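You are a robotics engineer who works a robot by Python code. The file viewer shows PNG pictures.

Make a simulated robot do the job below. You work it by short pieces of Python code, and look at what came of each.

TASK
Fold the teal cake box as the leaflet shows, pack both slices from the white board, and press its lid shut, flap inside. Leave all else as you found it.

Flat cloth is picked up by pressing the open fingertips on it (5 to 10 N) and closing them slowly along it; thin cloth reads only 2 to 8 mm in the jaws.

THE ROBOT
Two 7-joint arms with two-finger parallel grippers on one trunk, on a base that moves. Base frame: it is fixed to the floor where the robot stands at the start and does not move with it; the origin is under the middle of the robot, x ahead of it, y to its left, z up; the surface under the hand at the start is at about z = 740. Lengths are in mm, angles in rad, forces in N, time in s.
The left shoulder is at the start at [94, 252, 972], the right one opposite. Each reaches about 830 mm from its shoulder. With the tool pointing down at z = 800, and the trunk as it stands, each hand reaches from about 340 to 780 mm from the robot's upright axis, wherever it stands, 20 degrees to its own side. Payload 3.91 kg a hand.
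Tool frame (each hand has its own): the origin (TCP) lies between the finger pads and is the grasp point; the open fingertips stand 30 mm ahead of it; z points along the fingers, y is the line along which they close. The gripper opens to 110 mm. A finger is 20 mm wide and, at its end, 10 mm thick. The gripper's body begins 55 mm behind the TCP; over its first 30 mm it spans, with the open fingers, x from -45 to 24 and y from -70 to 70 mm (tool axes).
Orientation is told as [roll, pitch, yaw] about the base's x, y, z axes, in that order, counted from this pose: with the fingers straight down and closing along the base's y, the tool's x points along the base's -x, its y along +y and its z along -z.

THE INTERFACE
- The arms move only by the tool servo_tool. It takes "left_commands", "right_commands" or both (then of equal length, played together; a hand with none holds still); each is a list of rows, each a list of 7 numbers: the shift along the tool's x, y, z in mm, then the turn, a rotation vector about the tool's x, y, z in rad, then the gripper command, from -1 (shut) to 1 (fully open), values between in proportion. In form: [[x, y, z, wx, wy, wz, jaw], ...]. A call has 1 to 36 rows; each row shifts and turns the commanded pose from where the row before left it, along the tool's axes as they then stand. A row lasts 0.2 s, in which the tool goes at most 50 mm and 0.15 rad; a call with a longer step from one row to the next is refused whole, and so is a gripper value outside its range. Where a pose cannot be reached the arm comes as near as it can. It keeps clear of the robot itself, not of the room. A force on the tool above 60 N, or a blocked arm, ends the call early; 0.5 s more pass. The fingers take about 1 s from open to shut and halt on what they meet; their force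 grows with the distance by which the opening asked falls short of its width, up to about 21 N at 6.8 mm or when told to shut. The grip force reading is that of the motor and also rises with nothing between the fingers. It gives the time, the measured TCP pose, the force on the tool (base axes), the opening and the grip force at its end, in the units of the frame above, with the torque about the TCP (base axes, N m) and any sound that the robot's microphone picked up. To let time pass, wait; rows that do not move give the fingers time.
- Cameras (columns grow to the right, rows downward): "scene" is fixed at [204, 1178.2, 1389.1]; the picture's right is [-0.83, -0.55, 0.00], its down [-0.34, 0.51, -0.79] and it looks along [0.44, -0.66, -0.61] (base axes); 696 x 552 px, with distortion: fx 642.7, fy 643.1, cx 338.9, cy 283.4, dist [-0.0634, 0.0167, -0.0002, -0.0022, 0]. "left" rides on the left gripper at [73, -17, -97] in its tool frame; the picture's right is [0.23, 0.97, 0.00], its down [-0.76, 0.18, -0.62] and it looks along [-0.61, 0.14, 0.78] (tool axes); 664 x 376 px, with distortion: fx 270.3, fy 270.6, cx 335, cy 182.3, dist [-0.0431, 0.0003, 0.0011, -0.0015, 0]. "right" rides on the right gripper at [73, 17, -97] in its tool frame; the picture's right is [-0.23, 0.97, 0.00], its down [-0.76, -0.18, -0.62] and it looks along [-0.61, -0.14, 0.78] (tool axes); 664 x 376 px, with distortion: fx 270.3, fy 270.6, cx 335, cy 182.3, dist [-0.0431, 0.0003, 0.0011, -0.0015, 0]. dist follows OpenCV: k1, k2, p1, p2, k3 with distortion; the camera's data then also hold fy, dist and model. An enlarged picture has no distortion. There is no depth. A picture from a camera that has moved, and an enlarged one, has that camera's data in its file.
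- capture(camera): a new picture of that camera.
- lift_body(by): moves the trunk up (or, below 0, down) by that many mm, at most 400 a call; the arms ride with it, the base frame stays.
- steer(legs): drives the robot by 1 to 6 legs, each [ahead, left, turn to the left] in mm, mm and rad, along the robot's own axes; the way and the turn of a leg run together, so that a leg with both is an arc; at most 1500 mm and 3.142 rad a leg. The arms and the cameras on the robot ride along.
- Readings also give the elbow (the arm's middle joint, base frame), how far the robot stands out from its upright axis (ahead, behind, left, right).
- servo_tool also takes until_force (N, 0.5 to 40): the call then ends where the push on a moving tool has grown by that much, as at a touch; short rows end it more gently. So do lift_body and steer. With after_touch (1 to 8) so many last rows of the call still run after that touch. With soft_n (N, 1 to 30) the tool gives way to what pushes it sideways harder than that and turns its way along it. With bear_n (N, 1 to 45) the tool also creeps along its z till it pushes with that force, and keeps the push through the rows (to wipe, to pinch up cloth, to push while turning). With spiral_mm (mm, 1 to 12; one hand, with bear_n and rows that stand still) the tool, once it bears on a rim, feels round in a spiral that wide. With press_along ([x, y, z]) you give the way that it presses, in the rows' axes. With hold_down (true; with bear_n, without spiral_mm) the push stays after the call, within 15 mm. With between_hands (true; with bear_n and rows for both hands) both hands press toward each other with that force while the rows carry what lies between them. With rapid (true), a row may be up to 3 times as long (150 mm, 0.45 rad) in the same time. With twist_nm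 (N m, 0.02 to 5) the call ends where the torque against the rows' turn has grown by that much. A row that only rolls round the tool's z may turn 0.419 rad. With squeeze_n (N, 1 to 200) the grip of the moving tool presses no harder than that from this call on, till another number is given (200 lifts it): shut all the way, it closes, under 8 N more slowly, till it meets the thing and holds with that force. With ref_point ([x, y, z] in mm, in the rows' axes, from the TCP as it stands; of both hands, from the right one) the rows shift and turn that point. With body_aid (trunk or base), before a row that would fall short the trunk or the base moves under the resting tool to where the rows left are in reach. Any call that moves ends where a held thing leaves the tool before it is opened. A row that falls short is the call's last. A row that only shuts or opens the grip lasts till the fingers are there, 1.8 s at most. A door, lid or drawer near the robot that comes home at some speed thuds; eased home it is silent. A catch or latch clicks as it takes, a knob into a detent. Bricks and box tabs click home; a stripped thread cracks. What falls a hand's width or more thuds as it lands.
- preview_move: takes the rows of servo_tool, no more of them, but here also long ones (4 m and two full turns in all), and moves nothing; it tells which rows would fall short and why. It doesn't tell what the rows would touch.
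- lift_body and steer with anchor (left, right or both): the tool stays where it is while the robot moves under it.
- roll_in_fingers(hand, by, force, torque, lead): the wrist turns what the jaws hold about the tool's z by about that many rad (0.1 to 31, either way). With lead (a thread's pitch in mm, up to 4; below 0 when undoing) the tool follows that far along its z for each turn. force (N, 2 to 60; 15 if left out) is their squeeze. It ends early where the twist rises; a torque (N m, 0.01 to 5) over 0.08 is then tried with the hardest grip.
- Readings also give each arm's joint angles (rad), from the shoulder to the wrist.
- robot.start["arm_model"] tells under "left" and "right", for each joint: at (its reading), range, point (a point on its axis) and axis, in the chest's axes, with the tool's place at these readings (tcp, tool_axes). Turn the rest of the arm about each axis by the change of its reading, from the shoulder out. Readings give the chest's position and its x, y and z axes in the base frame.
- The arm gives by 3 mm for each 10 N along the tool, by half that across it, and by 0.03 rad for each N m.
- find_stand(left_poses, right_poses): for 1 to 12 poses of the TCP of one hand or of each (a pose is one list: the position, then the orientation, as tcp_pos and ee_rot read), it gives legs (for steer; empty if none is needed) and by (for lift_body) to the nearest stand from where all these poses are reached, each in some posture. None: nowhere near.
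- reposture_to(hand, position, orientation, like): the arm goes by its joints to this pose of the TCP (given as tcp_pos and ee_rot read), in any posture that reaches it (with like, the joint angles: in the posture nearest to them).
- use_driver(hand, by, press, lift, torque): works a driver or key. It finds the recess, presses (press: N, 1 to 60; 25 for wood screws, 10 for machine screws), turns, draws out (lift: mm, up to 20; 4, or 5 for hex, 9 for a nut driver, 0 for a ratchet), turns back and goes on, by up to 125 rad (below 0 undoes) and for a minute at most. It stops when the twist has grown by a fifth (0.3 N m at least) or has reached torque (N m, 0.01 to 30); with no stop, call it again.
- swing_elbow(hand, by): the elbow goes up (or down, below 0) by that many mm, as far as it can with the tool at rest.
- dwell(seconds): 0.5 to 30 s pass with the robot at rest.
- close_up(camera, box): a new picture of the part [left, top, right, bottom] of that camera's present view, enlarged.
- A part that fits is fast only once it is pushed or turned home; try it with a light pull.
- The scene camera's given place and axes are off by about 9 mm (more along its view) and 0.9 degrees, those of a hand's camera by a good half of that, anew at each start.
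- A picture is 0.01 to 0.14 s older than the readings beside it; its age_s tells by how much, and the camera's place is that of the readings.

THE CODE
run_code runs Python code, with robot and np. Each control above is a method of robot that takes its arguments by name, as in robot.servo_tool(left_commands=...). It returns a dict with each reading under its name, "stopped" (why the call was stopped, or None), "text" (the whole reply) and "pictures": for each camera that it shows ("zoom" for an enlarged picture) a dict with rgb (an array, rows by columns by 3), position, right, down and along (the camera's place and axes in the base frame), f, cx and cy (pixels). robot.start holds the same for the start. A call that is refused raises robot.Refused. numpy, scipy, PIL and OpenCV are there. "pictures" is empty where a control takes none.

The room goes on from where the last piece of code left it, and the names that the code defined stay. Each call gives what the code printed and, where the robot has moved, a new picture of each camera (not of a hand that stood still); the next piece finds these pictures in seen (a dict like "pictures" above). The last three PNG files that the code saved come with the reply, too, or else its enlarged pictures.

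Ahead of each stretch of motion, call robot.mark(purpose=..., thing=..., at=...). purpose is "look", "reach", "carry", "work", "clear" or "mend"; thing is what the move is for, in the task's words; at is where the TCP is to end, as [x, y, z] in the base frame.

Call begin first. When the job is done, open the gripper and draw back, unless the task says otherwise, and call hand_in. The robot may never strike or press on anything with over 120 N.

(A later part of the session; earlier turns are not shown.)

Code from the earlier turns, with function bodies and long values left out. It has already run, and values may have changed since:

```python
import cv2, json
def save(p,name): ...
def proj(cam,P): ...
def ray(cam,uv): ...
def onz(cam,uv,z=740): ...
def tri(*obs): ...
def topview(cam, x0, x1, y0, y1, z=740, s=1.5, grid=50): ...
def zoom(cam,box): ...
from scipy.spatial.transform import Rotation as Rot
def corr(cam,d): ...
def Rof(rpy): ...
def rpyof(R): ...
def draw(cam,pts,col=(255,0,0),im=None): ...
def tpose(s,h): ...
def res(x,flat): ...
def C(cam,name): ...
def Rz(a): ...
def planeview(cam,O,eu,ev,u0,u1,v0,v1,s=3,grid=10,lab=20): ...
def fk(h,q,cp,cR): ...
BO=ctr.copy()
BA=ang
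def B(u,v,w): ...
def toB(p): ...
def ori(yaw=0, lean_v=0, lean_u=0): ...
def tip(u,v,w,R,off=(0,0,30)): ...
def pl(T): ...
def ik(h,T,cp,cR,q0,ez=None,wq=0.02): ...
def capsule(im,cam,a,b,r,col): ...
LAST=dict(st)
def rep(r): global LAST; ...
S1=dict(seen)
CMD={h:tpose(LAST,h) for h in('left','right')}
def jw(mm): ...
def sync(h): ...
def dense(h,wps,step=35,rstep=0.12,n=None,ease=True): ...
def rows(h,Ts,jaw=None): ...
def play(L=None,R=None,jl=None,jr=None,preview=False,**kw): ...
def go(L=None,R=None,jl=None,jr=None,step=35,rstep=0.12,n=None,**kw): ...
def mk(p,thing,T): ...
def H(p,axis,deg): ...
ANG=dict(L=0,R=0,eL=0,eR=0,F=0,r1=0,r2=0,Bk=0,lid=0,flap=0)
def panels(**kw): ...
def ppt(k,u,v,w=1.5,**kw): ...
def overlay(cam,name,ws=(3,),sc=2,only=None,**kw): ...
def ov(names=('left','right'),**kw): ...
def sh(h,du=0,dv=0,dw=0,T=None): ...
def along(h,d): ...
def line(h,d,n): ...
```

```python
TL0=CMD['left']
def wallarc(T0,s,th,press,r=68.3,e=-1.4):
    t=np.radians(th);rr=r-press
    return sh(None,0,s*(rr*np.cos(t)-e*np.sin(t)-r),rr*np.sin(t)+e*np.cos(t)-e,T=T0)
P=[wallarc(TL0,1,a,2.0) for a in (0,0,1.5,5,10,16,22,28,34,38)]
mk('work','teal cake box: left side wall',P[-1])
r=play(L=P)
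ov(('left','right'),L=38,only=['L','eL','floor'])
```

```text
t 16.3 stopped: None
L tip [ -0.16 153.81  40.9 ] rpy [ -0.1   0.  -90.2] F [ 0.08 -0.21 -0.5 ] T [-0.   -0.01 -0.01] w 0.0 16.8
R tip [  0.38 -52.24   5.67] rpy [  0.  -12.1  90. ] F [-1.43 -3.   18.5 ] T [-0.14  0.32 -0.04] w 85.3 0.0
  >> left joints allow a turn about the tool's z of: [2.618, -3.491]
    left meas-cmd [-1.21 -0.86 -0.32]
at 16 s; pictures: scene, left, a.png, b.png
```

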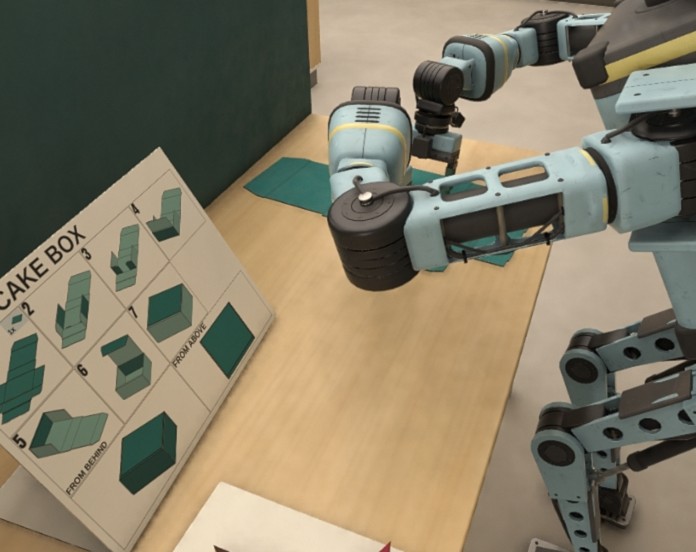

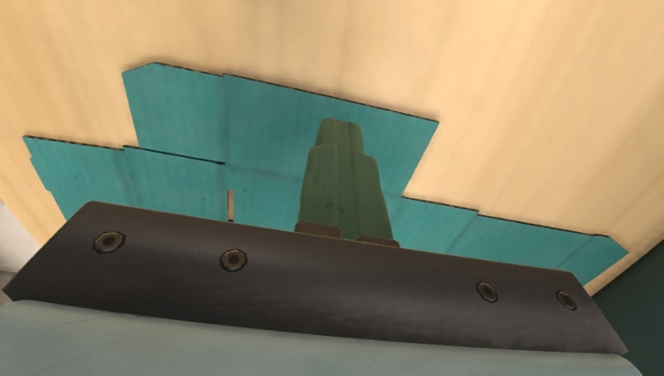

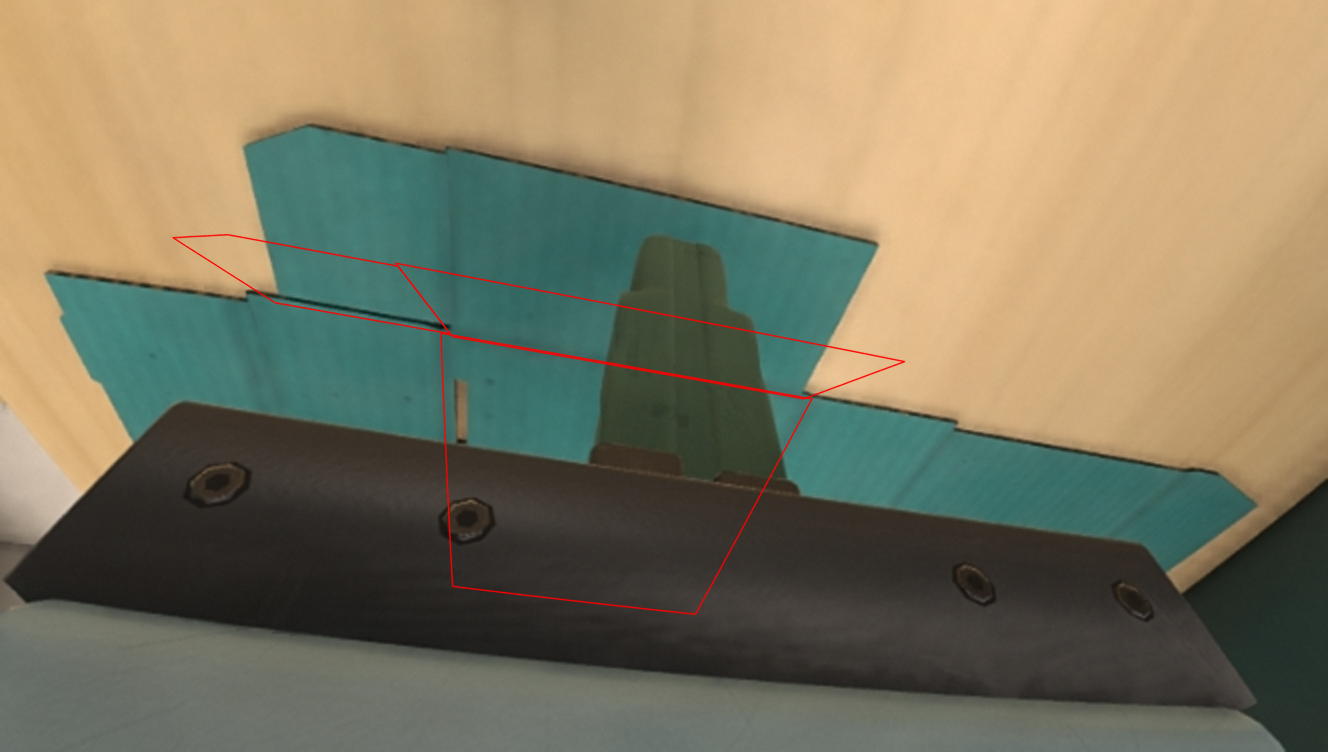

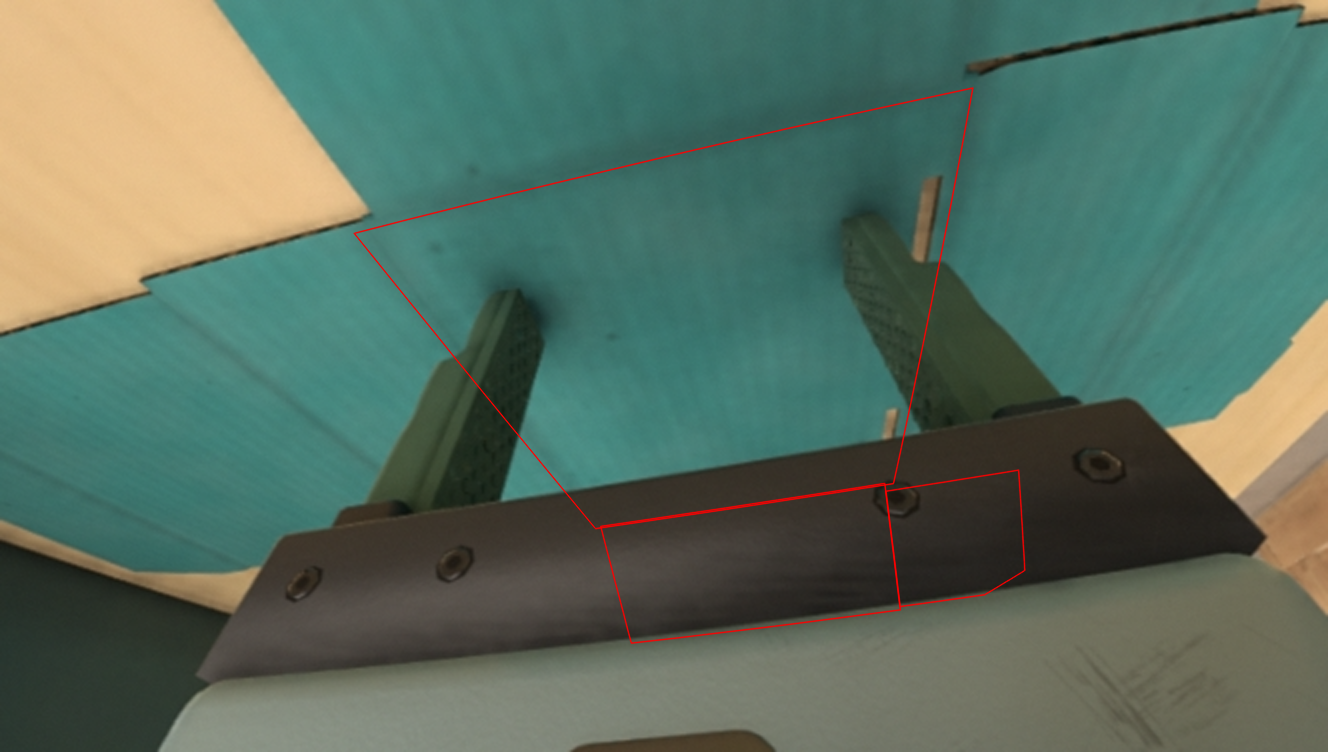

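```python
S3=dict(seen)
z=zoom('left',[105,30,455,230]);save(overlay(z,'left',ws=(0,3),only=['L','eL','slotL']),'a.png')
save(zoom('left',[285,100,395,162]),'b.png')
z=zoom('scene',[240,130,540,300]);save(overlay(z,'scene'),'c.png')
```

```text
at 16 s; pictures: a.png, b.png, c.png
```

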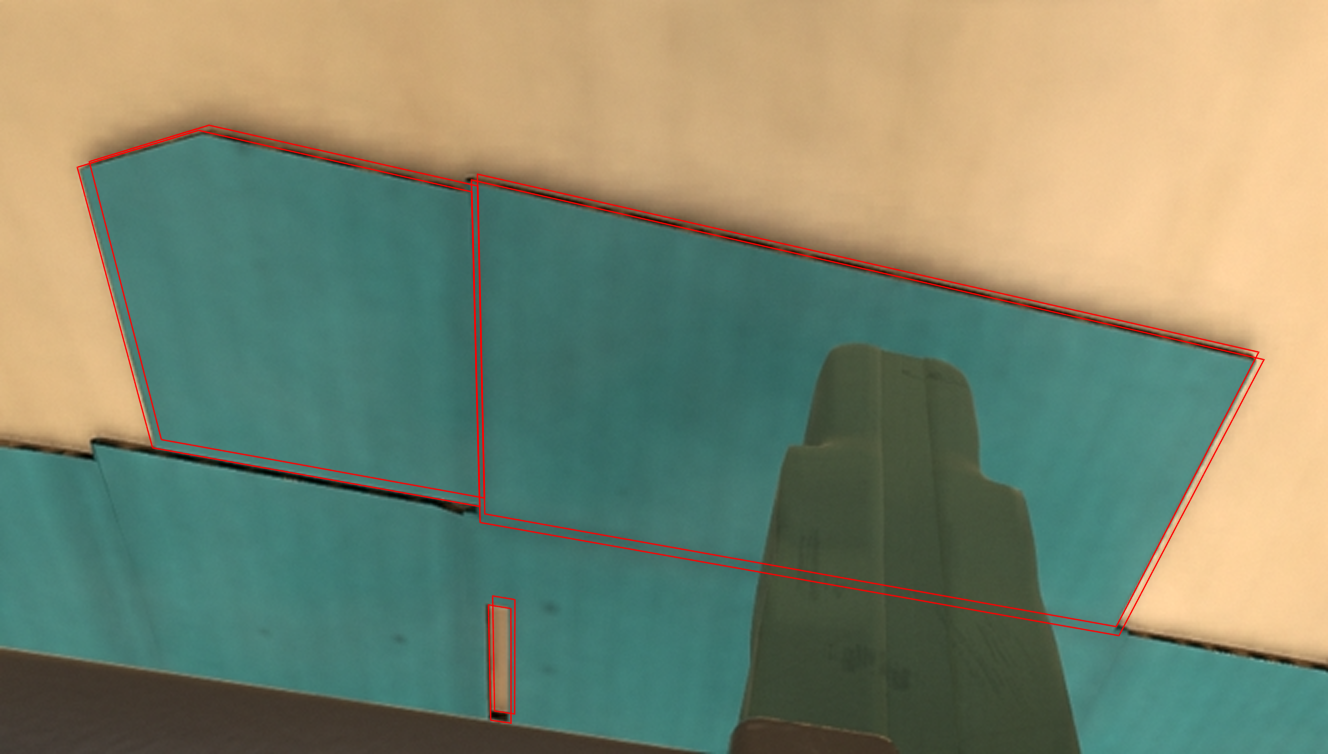

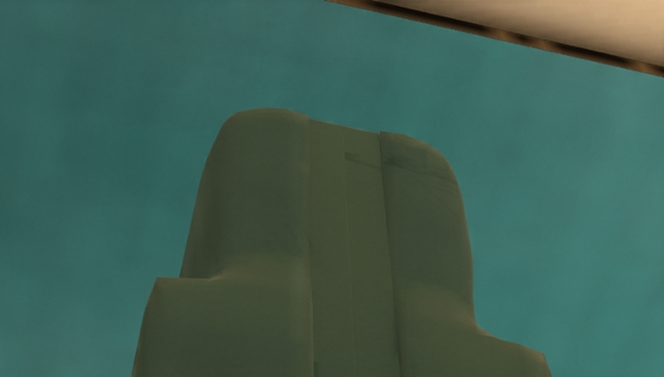

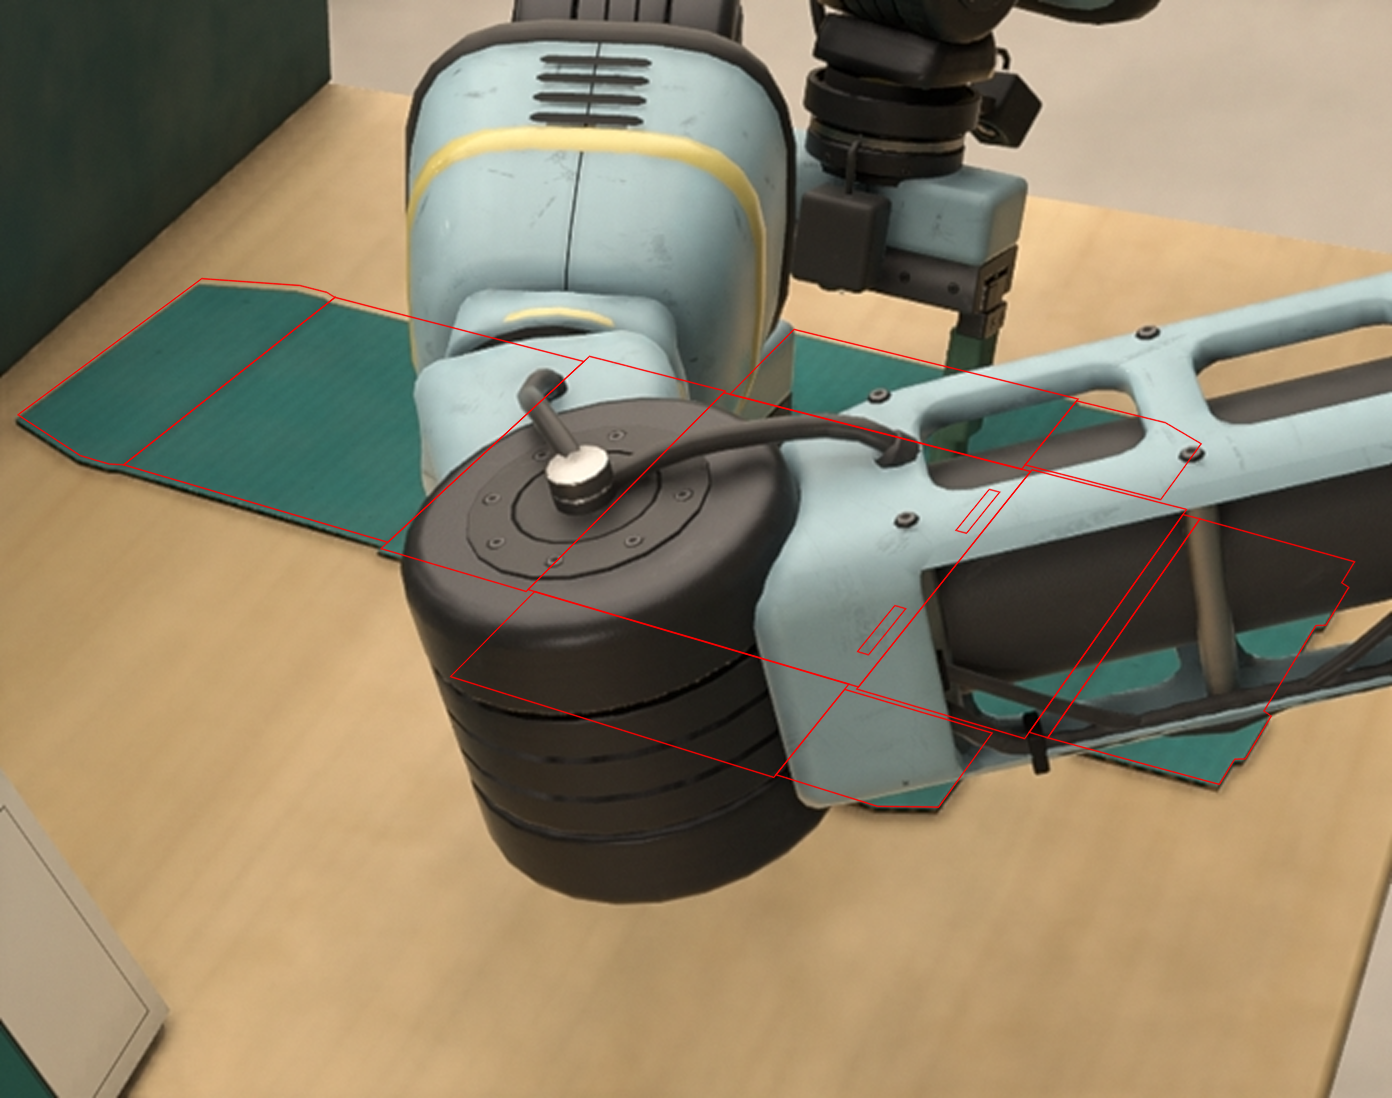

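```python
def pad(h,sy,r=None):
    r=r or LAST;p,R=tpose(r,h);return toB(p+R@[0,sy*r[h+'_gripper_width']/2,30])
RL=ori(0,2.6)
W=[tip(-10,164,18,ori(-20,2.6),(0,55,30)),tip(-10,162.5,4,RL,(0,55,30))]
mk('mend','teal cake box: left side wall',W[-1])
r=go(L=W,jl=1);print(pad('left',1),pad('left',-1))
r=play(L=[sh('left',0,0,-1.0*i) for i in range(1,9)],until_force=2.0);print(pad('left',1),pad('left',-1))
save(zoom('left',[340,90,560,215]),'a.png')
```

```text
t 19.7 stopped: None
L tip [-10.26 107.33   5.03] rpy [-2.5 -0.1  0.5] F [ 0.65 -0.75  0.2 ] T [ 0.03 -0.01 -0.03] w 109.9 0.1
R tip [  0.38 -52.24   5.67] rpy [  0.  -12.1  90. ] F [-1.99 -2.46 18.5 ] T [-0.19  0.33  0.  ] w 85.3 0.4
  >> left joints allow a turn about the tool's z of: [4.189, -1.92]
    left meas-cmd [-0.34 -0.27 -1.46]
[-10.76 162.22   2.61] [-9.77 52.43  7.45]
t 21.2 stopped: stopped in row 5 (left hand): the force on the tool changed by as much as was asked; the commanded pose now lies on the row's line, as far along as the tool got
L tip [-10.83 106.5    3.83] rpy [-2.5 -0.1  0.3] F [-0.24 -0.58  1.1 ] T [0.03 0.03 0.04] w 109.8 0.1
R tip [  0.38 -52.24   5.67] rpy [  0.  -12.1  90. ] F [-1.08 -2.43 17.7 ] T [-0.12  0.35  0.01] w 85.3 0.2
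  >> left joints allow a turn about the tool's z of: [4.189, -1.92] | stopped in row 5 (left hand): the force on the tool changed by as much as was asked; the commanded pose now lies on the row's line, as far along as the tool got
    left meas-cmd [-0.9  -1.13  5.34]
[-11.16 161.34   1.47] [-10.51  51.65   6.19]
at 21 s; pictures: scene, left, a.png
```

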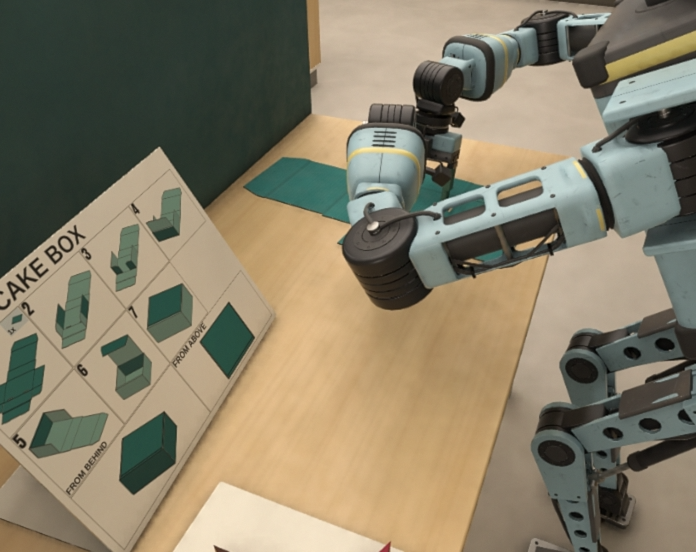

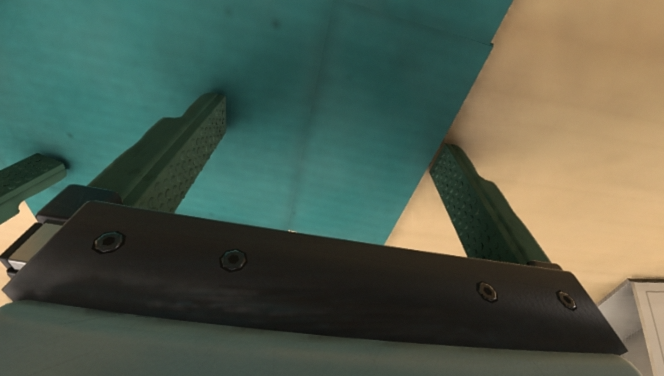

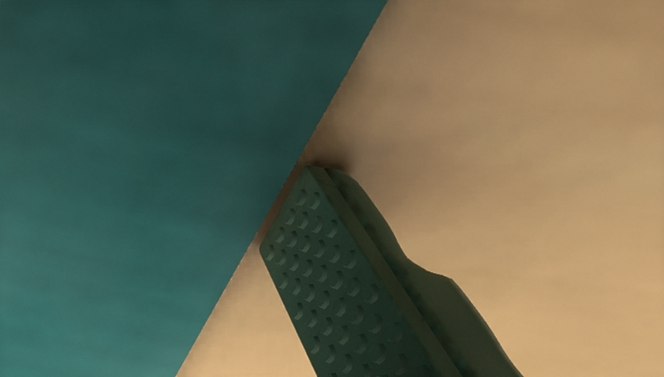

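```python
CMD['left']=tip(-10,162.5,0.3,RL,(0,55,30))
mk('work','teal cake box: left side wall',sh('left',0,-6.5,0))
r=play(L=[sh('left',0,d,0.1) for d in(-3,-5,-6.5)]);print(pad('left',1),pad('left',-1))
save(zoom('left',[380,115,510,189]),'a.png')
print([ (Rz(BA).T@robot.capture(camera='left').get('left_force',[0,0,0])) for i in range(2)])
```

```text
t 22.0 stopped: None
L tip [ -9.61 104.21   2.12] rpy [-2.1 -0.1  0.6] F [-0.63  6.36 -0.1 ] T [ 0.19  0.03 -0.03] w 109.9 0.2
R tip [  0.43 -52.17   5.66] rpy [ -0.1 -12.   89.8] F [-1.7  -3.88 19.2 ] T [-0.2   0.35 -0.01] w 85.3 0.3
  >> left joints allow a turn about the tool's z of: [4.189, -1.92]
    left meas-cmd [ 0.31  2.87 -0.76]
[-10.16 159.12   0.14] [-9.07 49.3   4.1 ]
[array([0., 0., 0.]), array([0., 0., 0.])]
at 22 s; pictures: scene, left, a.png
```

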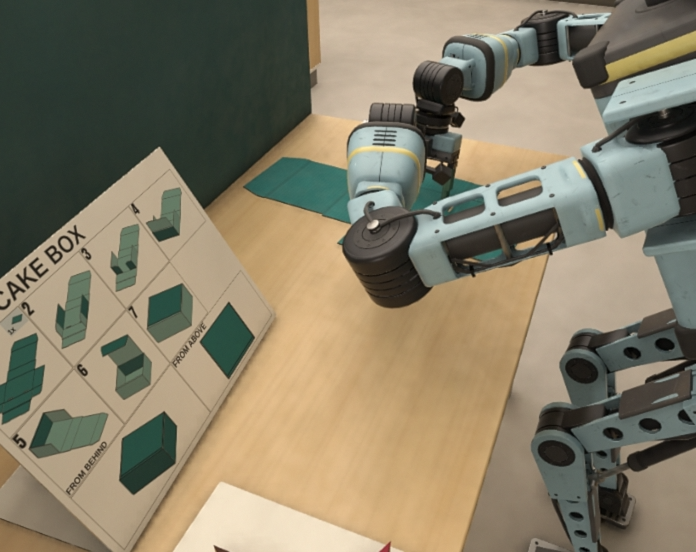

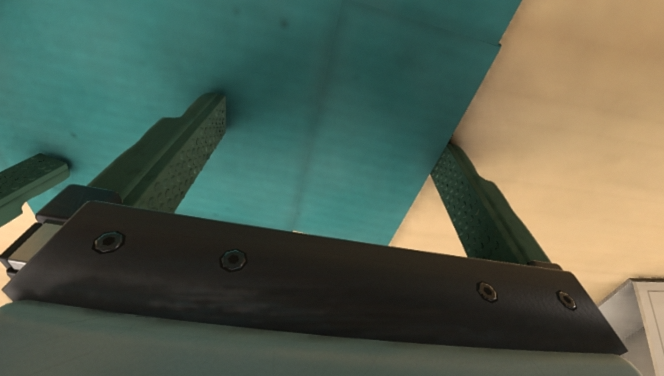

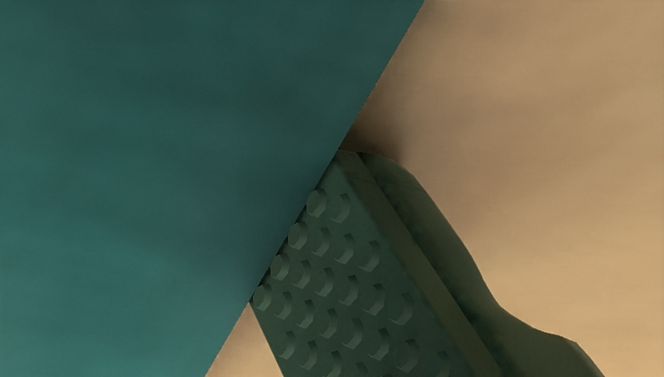

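```python
def wall_T(s,u,th,press,lean=2.6,r=68.3,e=-1.2,half=55):
    t=np.radians(th);rr=r-press
    return tip(u,s*(91+rr*np.cos(t)-e*np.sin(t)),1.6+rr*np.sin(t)+e*np.cos(t),ori(0,s*lean),(0,s*half,30))
P=[wall_T(1,-10,a,3.8) for a in (1,3,6,10,14,17)]
mk('work','teal cake box: left side wall',P[-1])
r=play(L=P+[P[-1]]*2);print(pad('left',1))
save(overlay(seen['left'] if False else robot.capture(camera='left')['pictures']['left'],'left',L=17,only=['L','eL','floor']),'a.png')
save(zoom('left',[380,115,510,189]),'b.png')
```

```text
t 23.7 stopped: None
L tip [ -9.51 100.    19.92] rpy [-2.1 -0.3  0.4] F [ 0.27  7.6  -2.1 ] T [ 0.2  -0.05 -0.04] w 109.9 0.2
R tip [  0.43 -52.17   5.66] rpy [ -0.1 -12.   89.8] F [-1.42 -4.21 19.5 ] T [-0.18  0.32 -0.01] w 85.3 0.2
  >> left joints allow a turn about the tool's z of: [4.189, -1.92]
    left meas-cmd [ 0.3   1.63 -1.87]
[ -9.89 154.91  17.94]
at 24 s; pictures: scene, left, a.png, b.png
```

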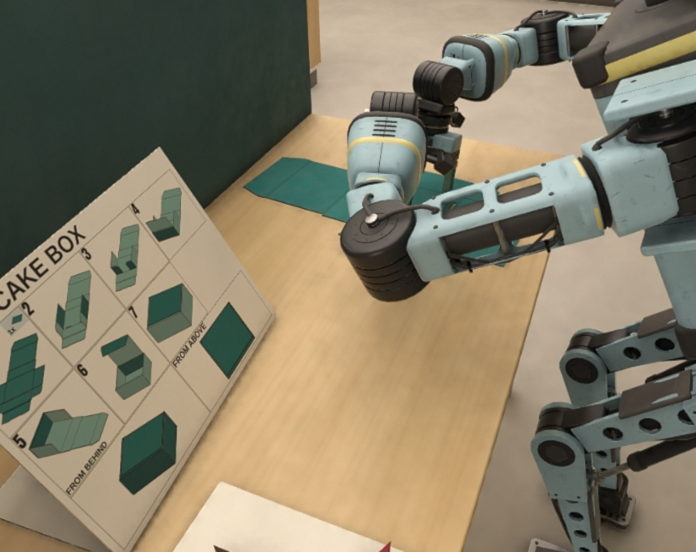

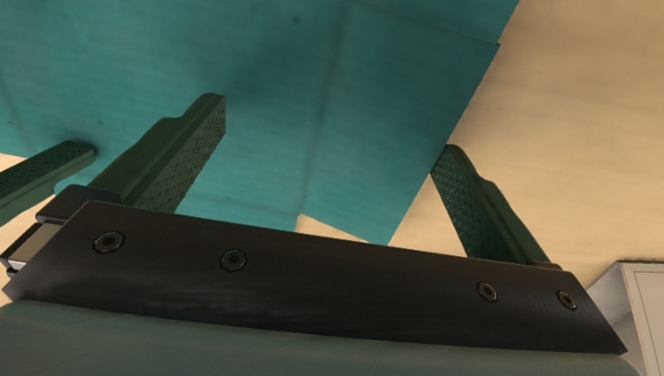

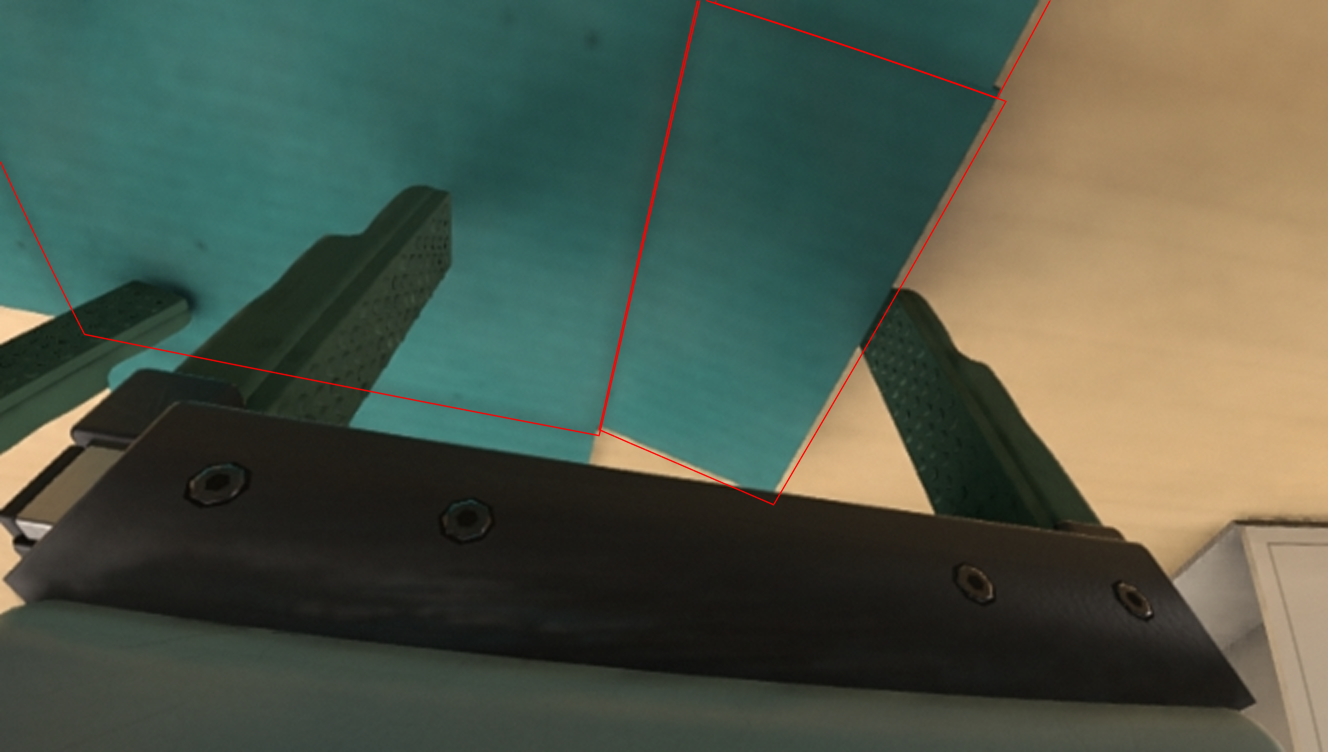

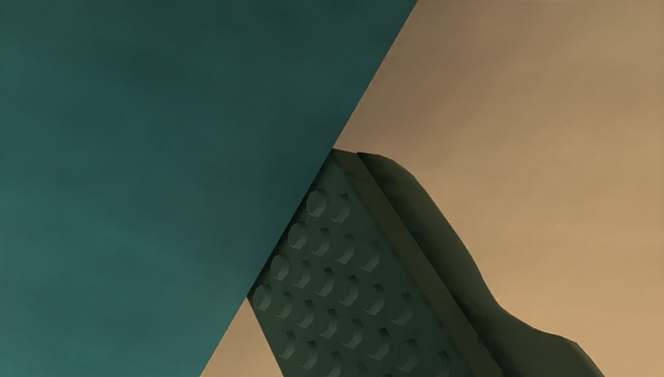

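```python
def radtan(h,s,r=None):
    r=r or LAST;p=pad(h,s,r);F=Rz(BA).T@r[h+'_force'];d=np.array([s*p[1]-91,p[2]-1.6]);n=np.linalg.norm(d);d/=n;f=np.array([s*F[1],F[2]])
    print('pad',p,'r',round(n,1),'ang',round(np.degrees(np.arctan2(d[1],d[0])),1),'Fr',round(f@d,1),'Ft',round(f@[d[1],-d[0]],1))
P=[wall_T(1,-10,a,p) for a,p in ((19,4.6),(24,5),(30,5),(36,5),(42,5),(48,5),(52,5))]
mk('work','teal cake box: left side wall',P[-1])
r=play(L=P+[P[-1]]*2);radtan('left',1)
save(zoom('left',[380,115,510,189]),'b.png')
```

```text
t 25.7 stopped: None
L tip [-10.44  77.53  54.01] rpy [-1.6 -0.1  0.5] F [0.53 5.68 4.8 ] T [ 0.41 -0.   -0.04] w 109.9 0.1
R tip [  0.42 -52.27   5.66] rpy [ -0.1 -12.   89.8] F [-1.64 -3.19 17.1 ] T [-0.17  0.34  0.06] w 85.3 0.2
  >> left joints allow a turn about the tool's z of: [4.363, -1.745]
    left meas-cmd [-0.5   1.04  0.79]
pad [-10.93 132.46  52.47] r 65.6 ang 50.8 Fr 7.3 Ft 1.4
at 26 s; pictures: scene, left, b.png
```

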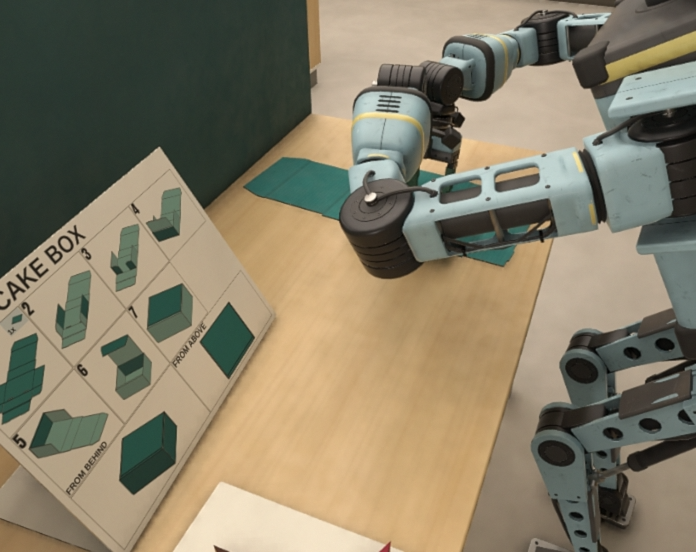

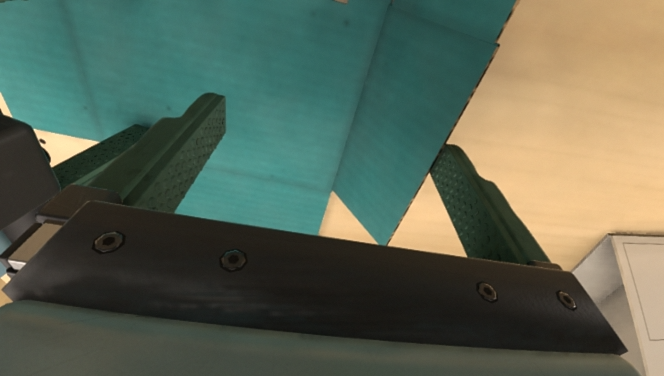

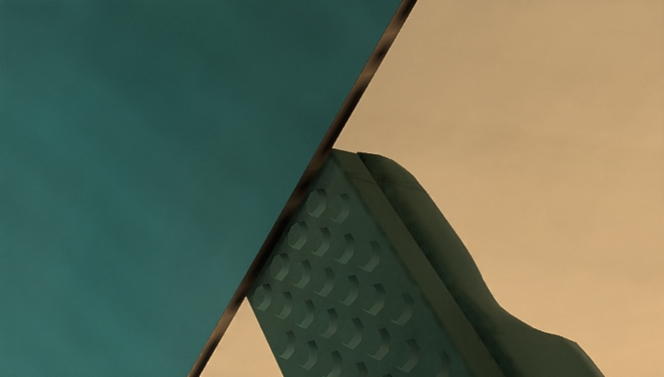

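```python
P=[wall_T(1,-10,a,p,l,e=-1.6) for a,p,l in ((57,5,3.5),(62,5.5,5),(67,6.5,6.5),(72,8,7.5),(75,10.5,8))]
mk('work','teal cake box: left side wall',P[-1])
r=play(L=P,until_force=9);radtan('left',1)
save(zoom('left',[380,115,510,189]),'b.png')
```

```text
t 27.1 stopped: None
L tip [-9.48 53.23 64.56] rpy [-7.5 -0.2  0.3] F [0.44 3.18 1.3 ] T [ 0.1   0.01 -0.04] w 109.9 0.1
R tip [  0.42 -52.27   5.66] rpy [ -0.1 -12.   89.8] F [-2.11 -2.75 18.4 ] T [-0.18  0.33  0.01] w 85.3 0.7
  >> left joints allow a turn about the tool's z of: [4.363, -1.745]
    left meas-cmd [ 0.41 -0.07 -0.08]
pad [ -9.73 107.7   57.38] r 58.2 ang 73.3 Fr 2.2 Ft 2.7
at 27 s; pictures: scene, left, b.png
```

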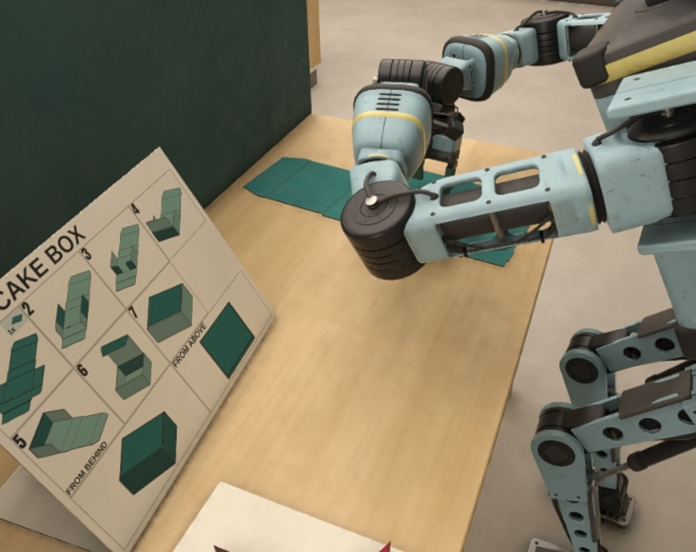

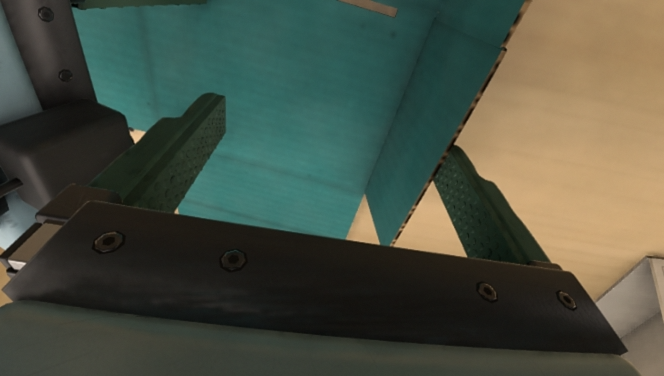

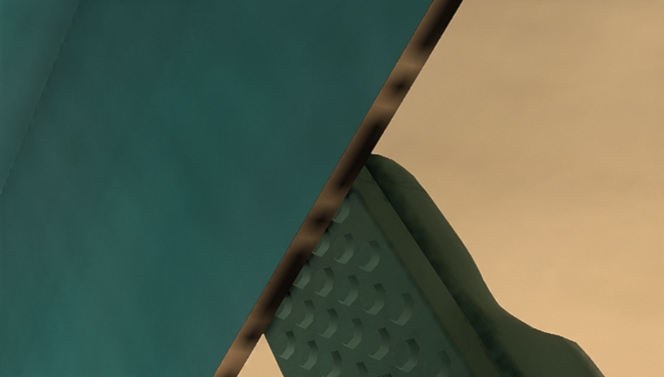

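```python
mk('work','teal cake box: left side wall',sh('left',dw=-8.5))
P=line('left',(0,0,-8.5),5)
r=play(L=P+[P[-1]]*3,jl=[jw(a) for a in(95,80,65,50,35)]);radtan('left',1)
c1=robot.capture(camera='left')['pictures']['left'];save(overlay(c1,'left',L=113,only=['L','eL','floor']),'a.png')
mk('clear','teal cake box: left side wall',CMD['left'])
r=play(L=[CMD['left']]*4,jl=[jw(a) for a in(55,75,95,100)]);radtan('left',1)
c2=robot.capture(camera='left')['pictures']['left'];save(overlay(c2,'left',L=90,only=['L','eL','floor']),'b.png')
```

```text
t 28.8 stopped: None
L tip [-9.66 52.53 56.19] rpy [-7.9 -0.1  0.5] F [-0.31  1.23  1.  ] T [0.06 0.05 0.02] w 35.0 0.9
R tip [  0.42 -52.24   5.67] rpy [ -0.1 -12.1  89.8] F [-1.05 -3.33 18.1 ] T [-0.15  0.36  0.07] w 85.3 0.4
  >> left joints allow a turn about the tool's z of: [4.363, -1.745]
    left meas-cmd [ 0.27 -0.56  0.02]
pad [-9.81 69.86 53.78] r 56.3 ang 112.1 Fr 0.5 Ft 1.5
t 31.0 stopped: None
L tip [-8.5 51.1 55.6] rpy [-8.  -0.6  0.3] F [ 0.18  1.09 -0.3 ] T [ 0.05 -0.02 -0.07] w 100.1 0.0
R tip [  0.42 -52.24   5.67] rpy [ -0.1 -12.1  89.8] F [-1.51 -2.69 18.  ] T [-0.17  0.38 -0.02] w 85.3 0.2
  >> left joints allow a turn about the tool's z of: [4.363, -1.745]
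    left meas-cmd [ 1.17 -1.93 -0.58]
pad [ -8.73 100.66  48.61] r 48.0 ang 78.4 Fr -0.1 Ft 1.1
at 31 s; pictures: scene, left, a.png, b.png
```

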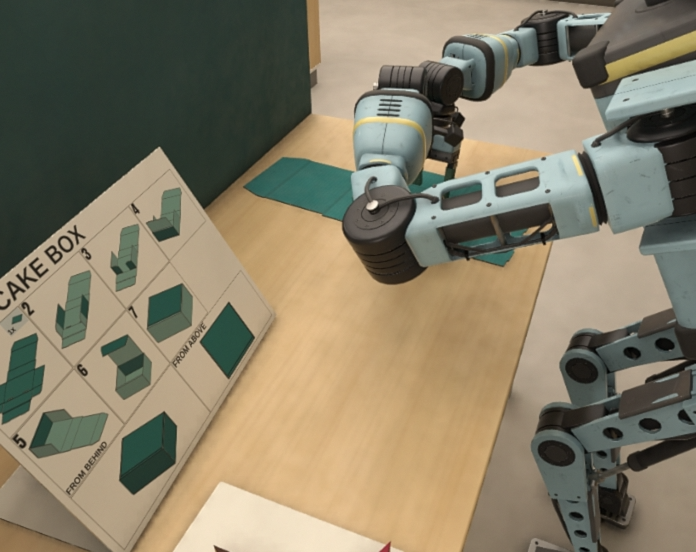

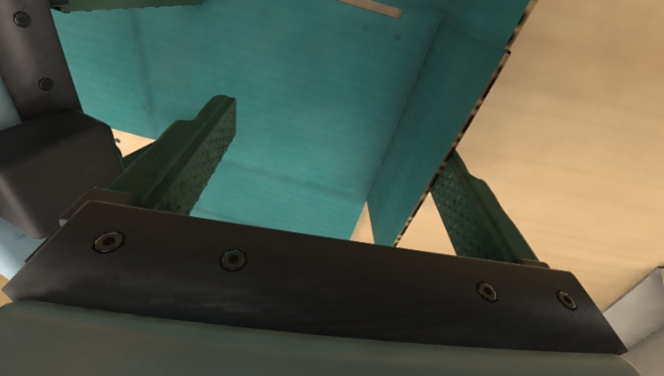

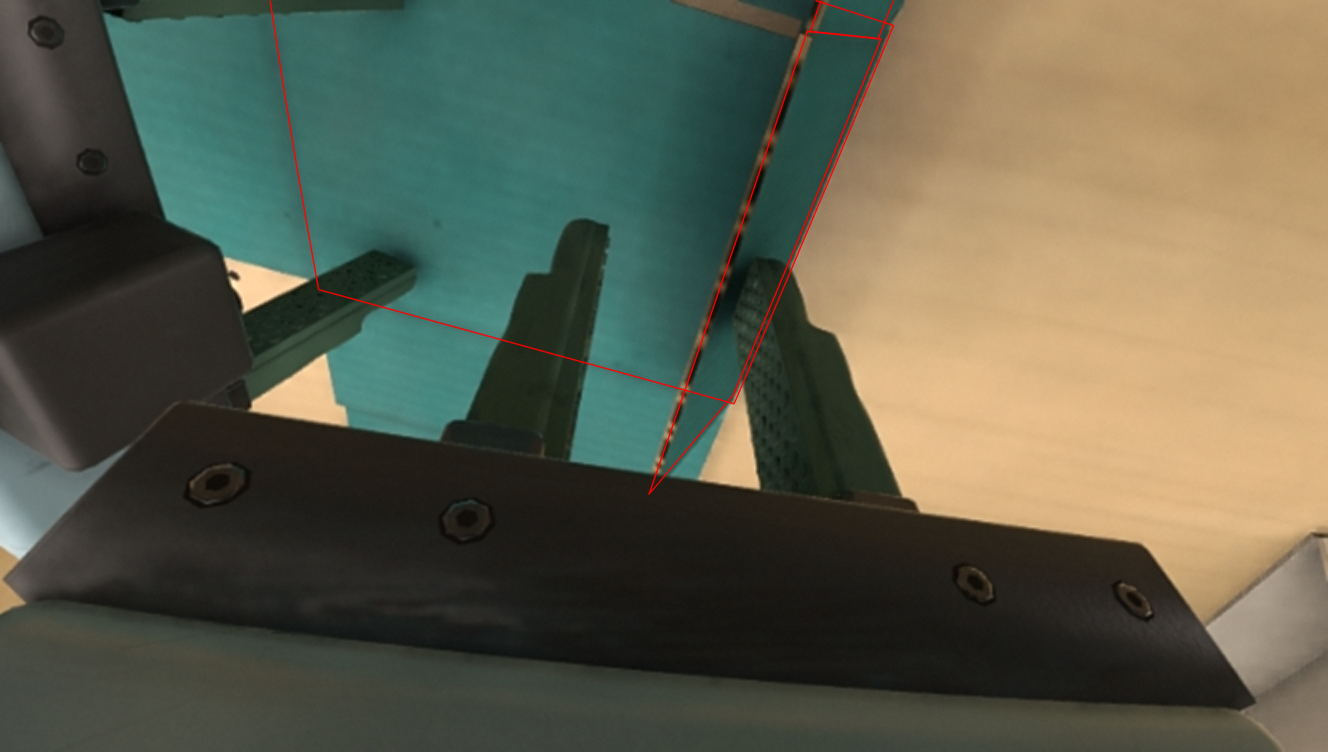

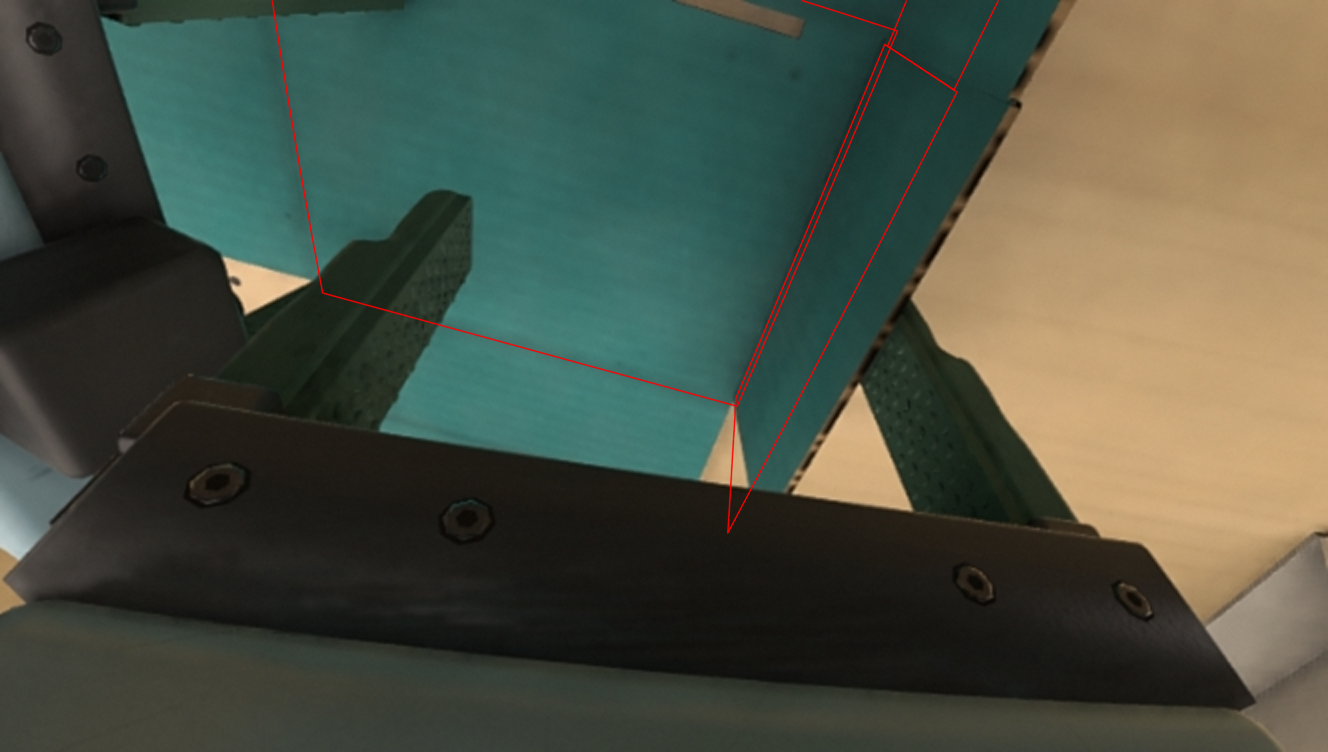

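```python
r=robot.dwell(seconds=2);rep(r);radtan('left',1)
z=zoom('left',[330,0,600,250]);save(overlay(z,'left',ws=(0,3),L=80,only=['L','eL']),'b.png')
```

```text
t 33.0 stopped: None
L tip [-8.61 51.1  55.7 ] rpy [-8.  -0.6  0.2] F [ 0.36  0.78 -0.1 ] T [ 0.    0.04 -0.05] w 100.1 0.8
R tip [  0.42 -52.24   5.67] rpy [ -0.1 -12.1  89.8] F [-2.42 -2.83 18.7 ] T [-0.17  0.34  0.02] w 85.3 0.5
pad [ -8.74 100.66  48.71] r 48.1 ang 78.4 Fr 0.1 Ft 0.8
at 33 s; pictures: scene, b.png
```

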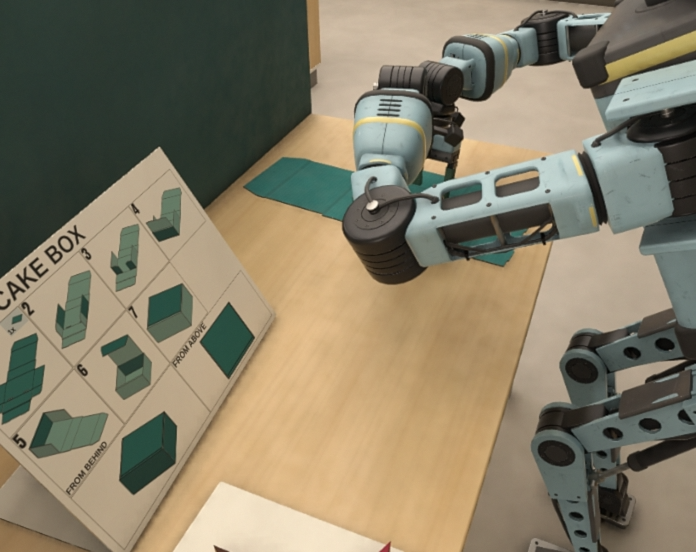

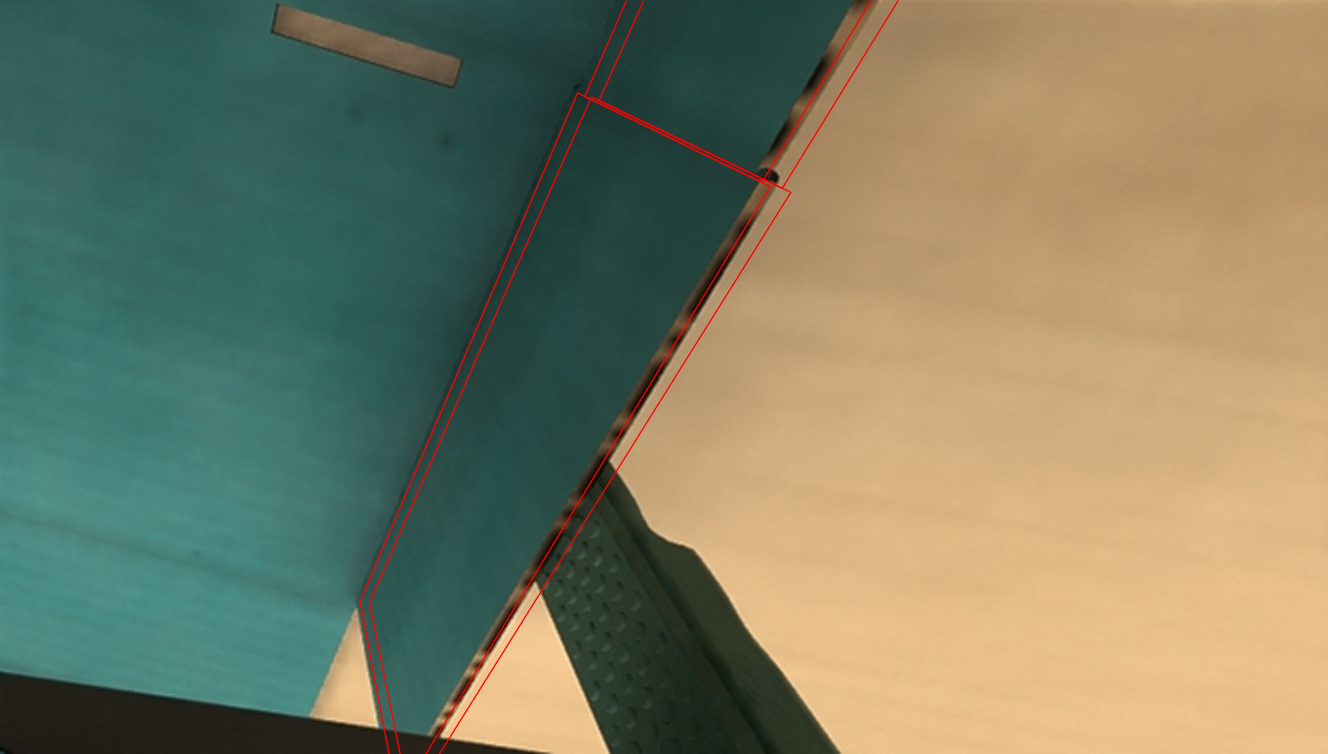

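```python
T0=CMD['left']
A=[(116,8),(124,12),(132,16),(140,20),(148,23),(156,25),(162,26),(166,26)]
P=[T0]*4+[wall_T(1,-10,a,12,l,e=-1.6,half=15) for a,l in A]
mk('work','teal cake box: crease the left side wall',P[-1])
r=play(L=P+[P[-1]]*5,jl=[jw(a) for a in(82,64,46,30)]);radtan('left',1)
c1=robot.capture(camera='left')['pictures']['left'];save(overlay(c1,'left',L=166,only=['L','eL','floor']),'a.png')
```

```text
t 37.4 stopped: None
L tip [-8.32 22.71 28.96] rpy [-25.7  -0.3   0.2] F [-1.07  5.8  10.5 ] T [ 0.32  0.07 -0.06] w 30.5 0.0
R tip [  0.52 -52.28   5.66] rpy [ -0.1 -12.   89.8] F [ 0.89 -2.77 17.7 ] T [-0.15  0.33  0.01] w 85.3 0.7
  >> left joints allow a turn about the tool's z of: [4.189, -2.269]
    left meas-cmd [ 1.51 -0.73  5.69]
pad [-8.33 36.45 22.36] r 58.4 ang 159.2 Fr -1.7 Ft 11.9
at 37 s; pictures: scene, left, a.png
```

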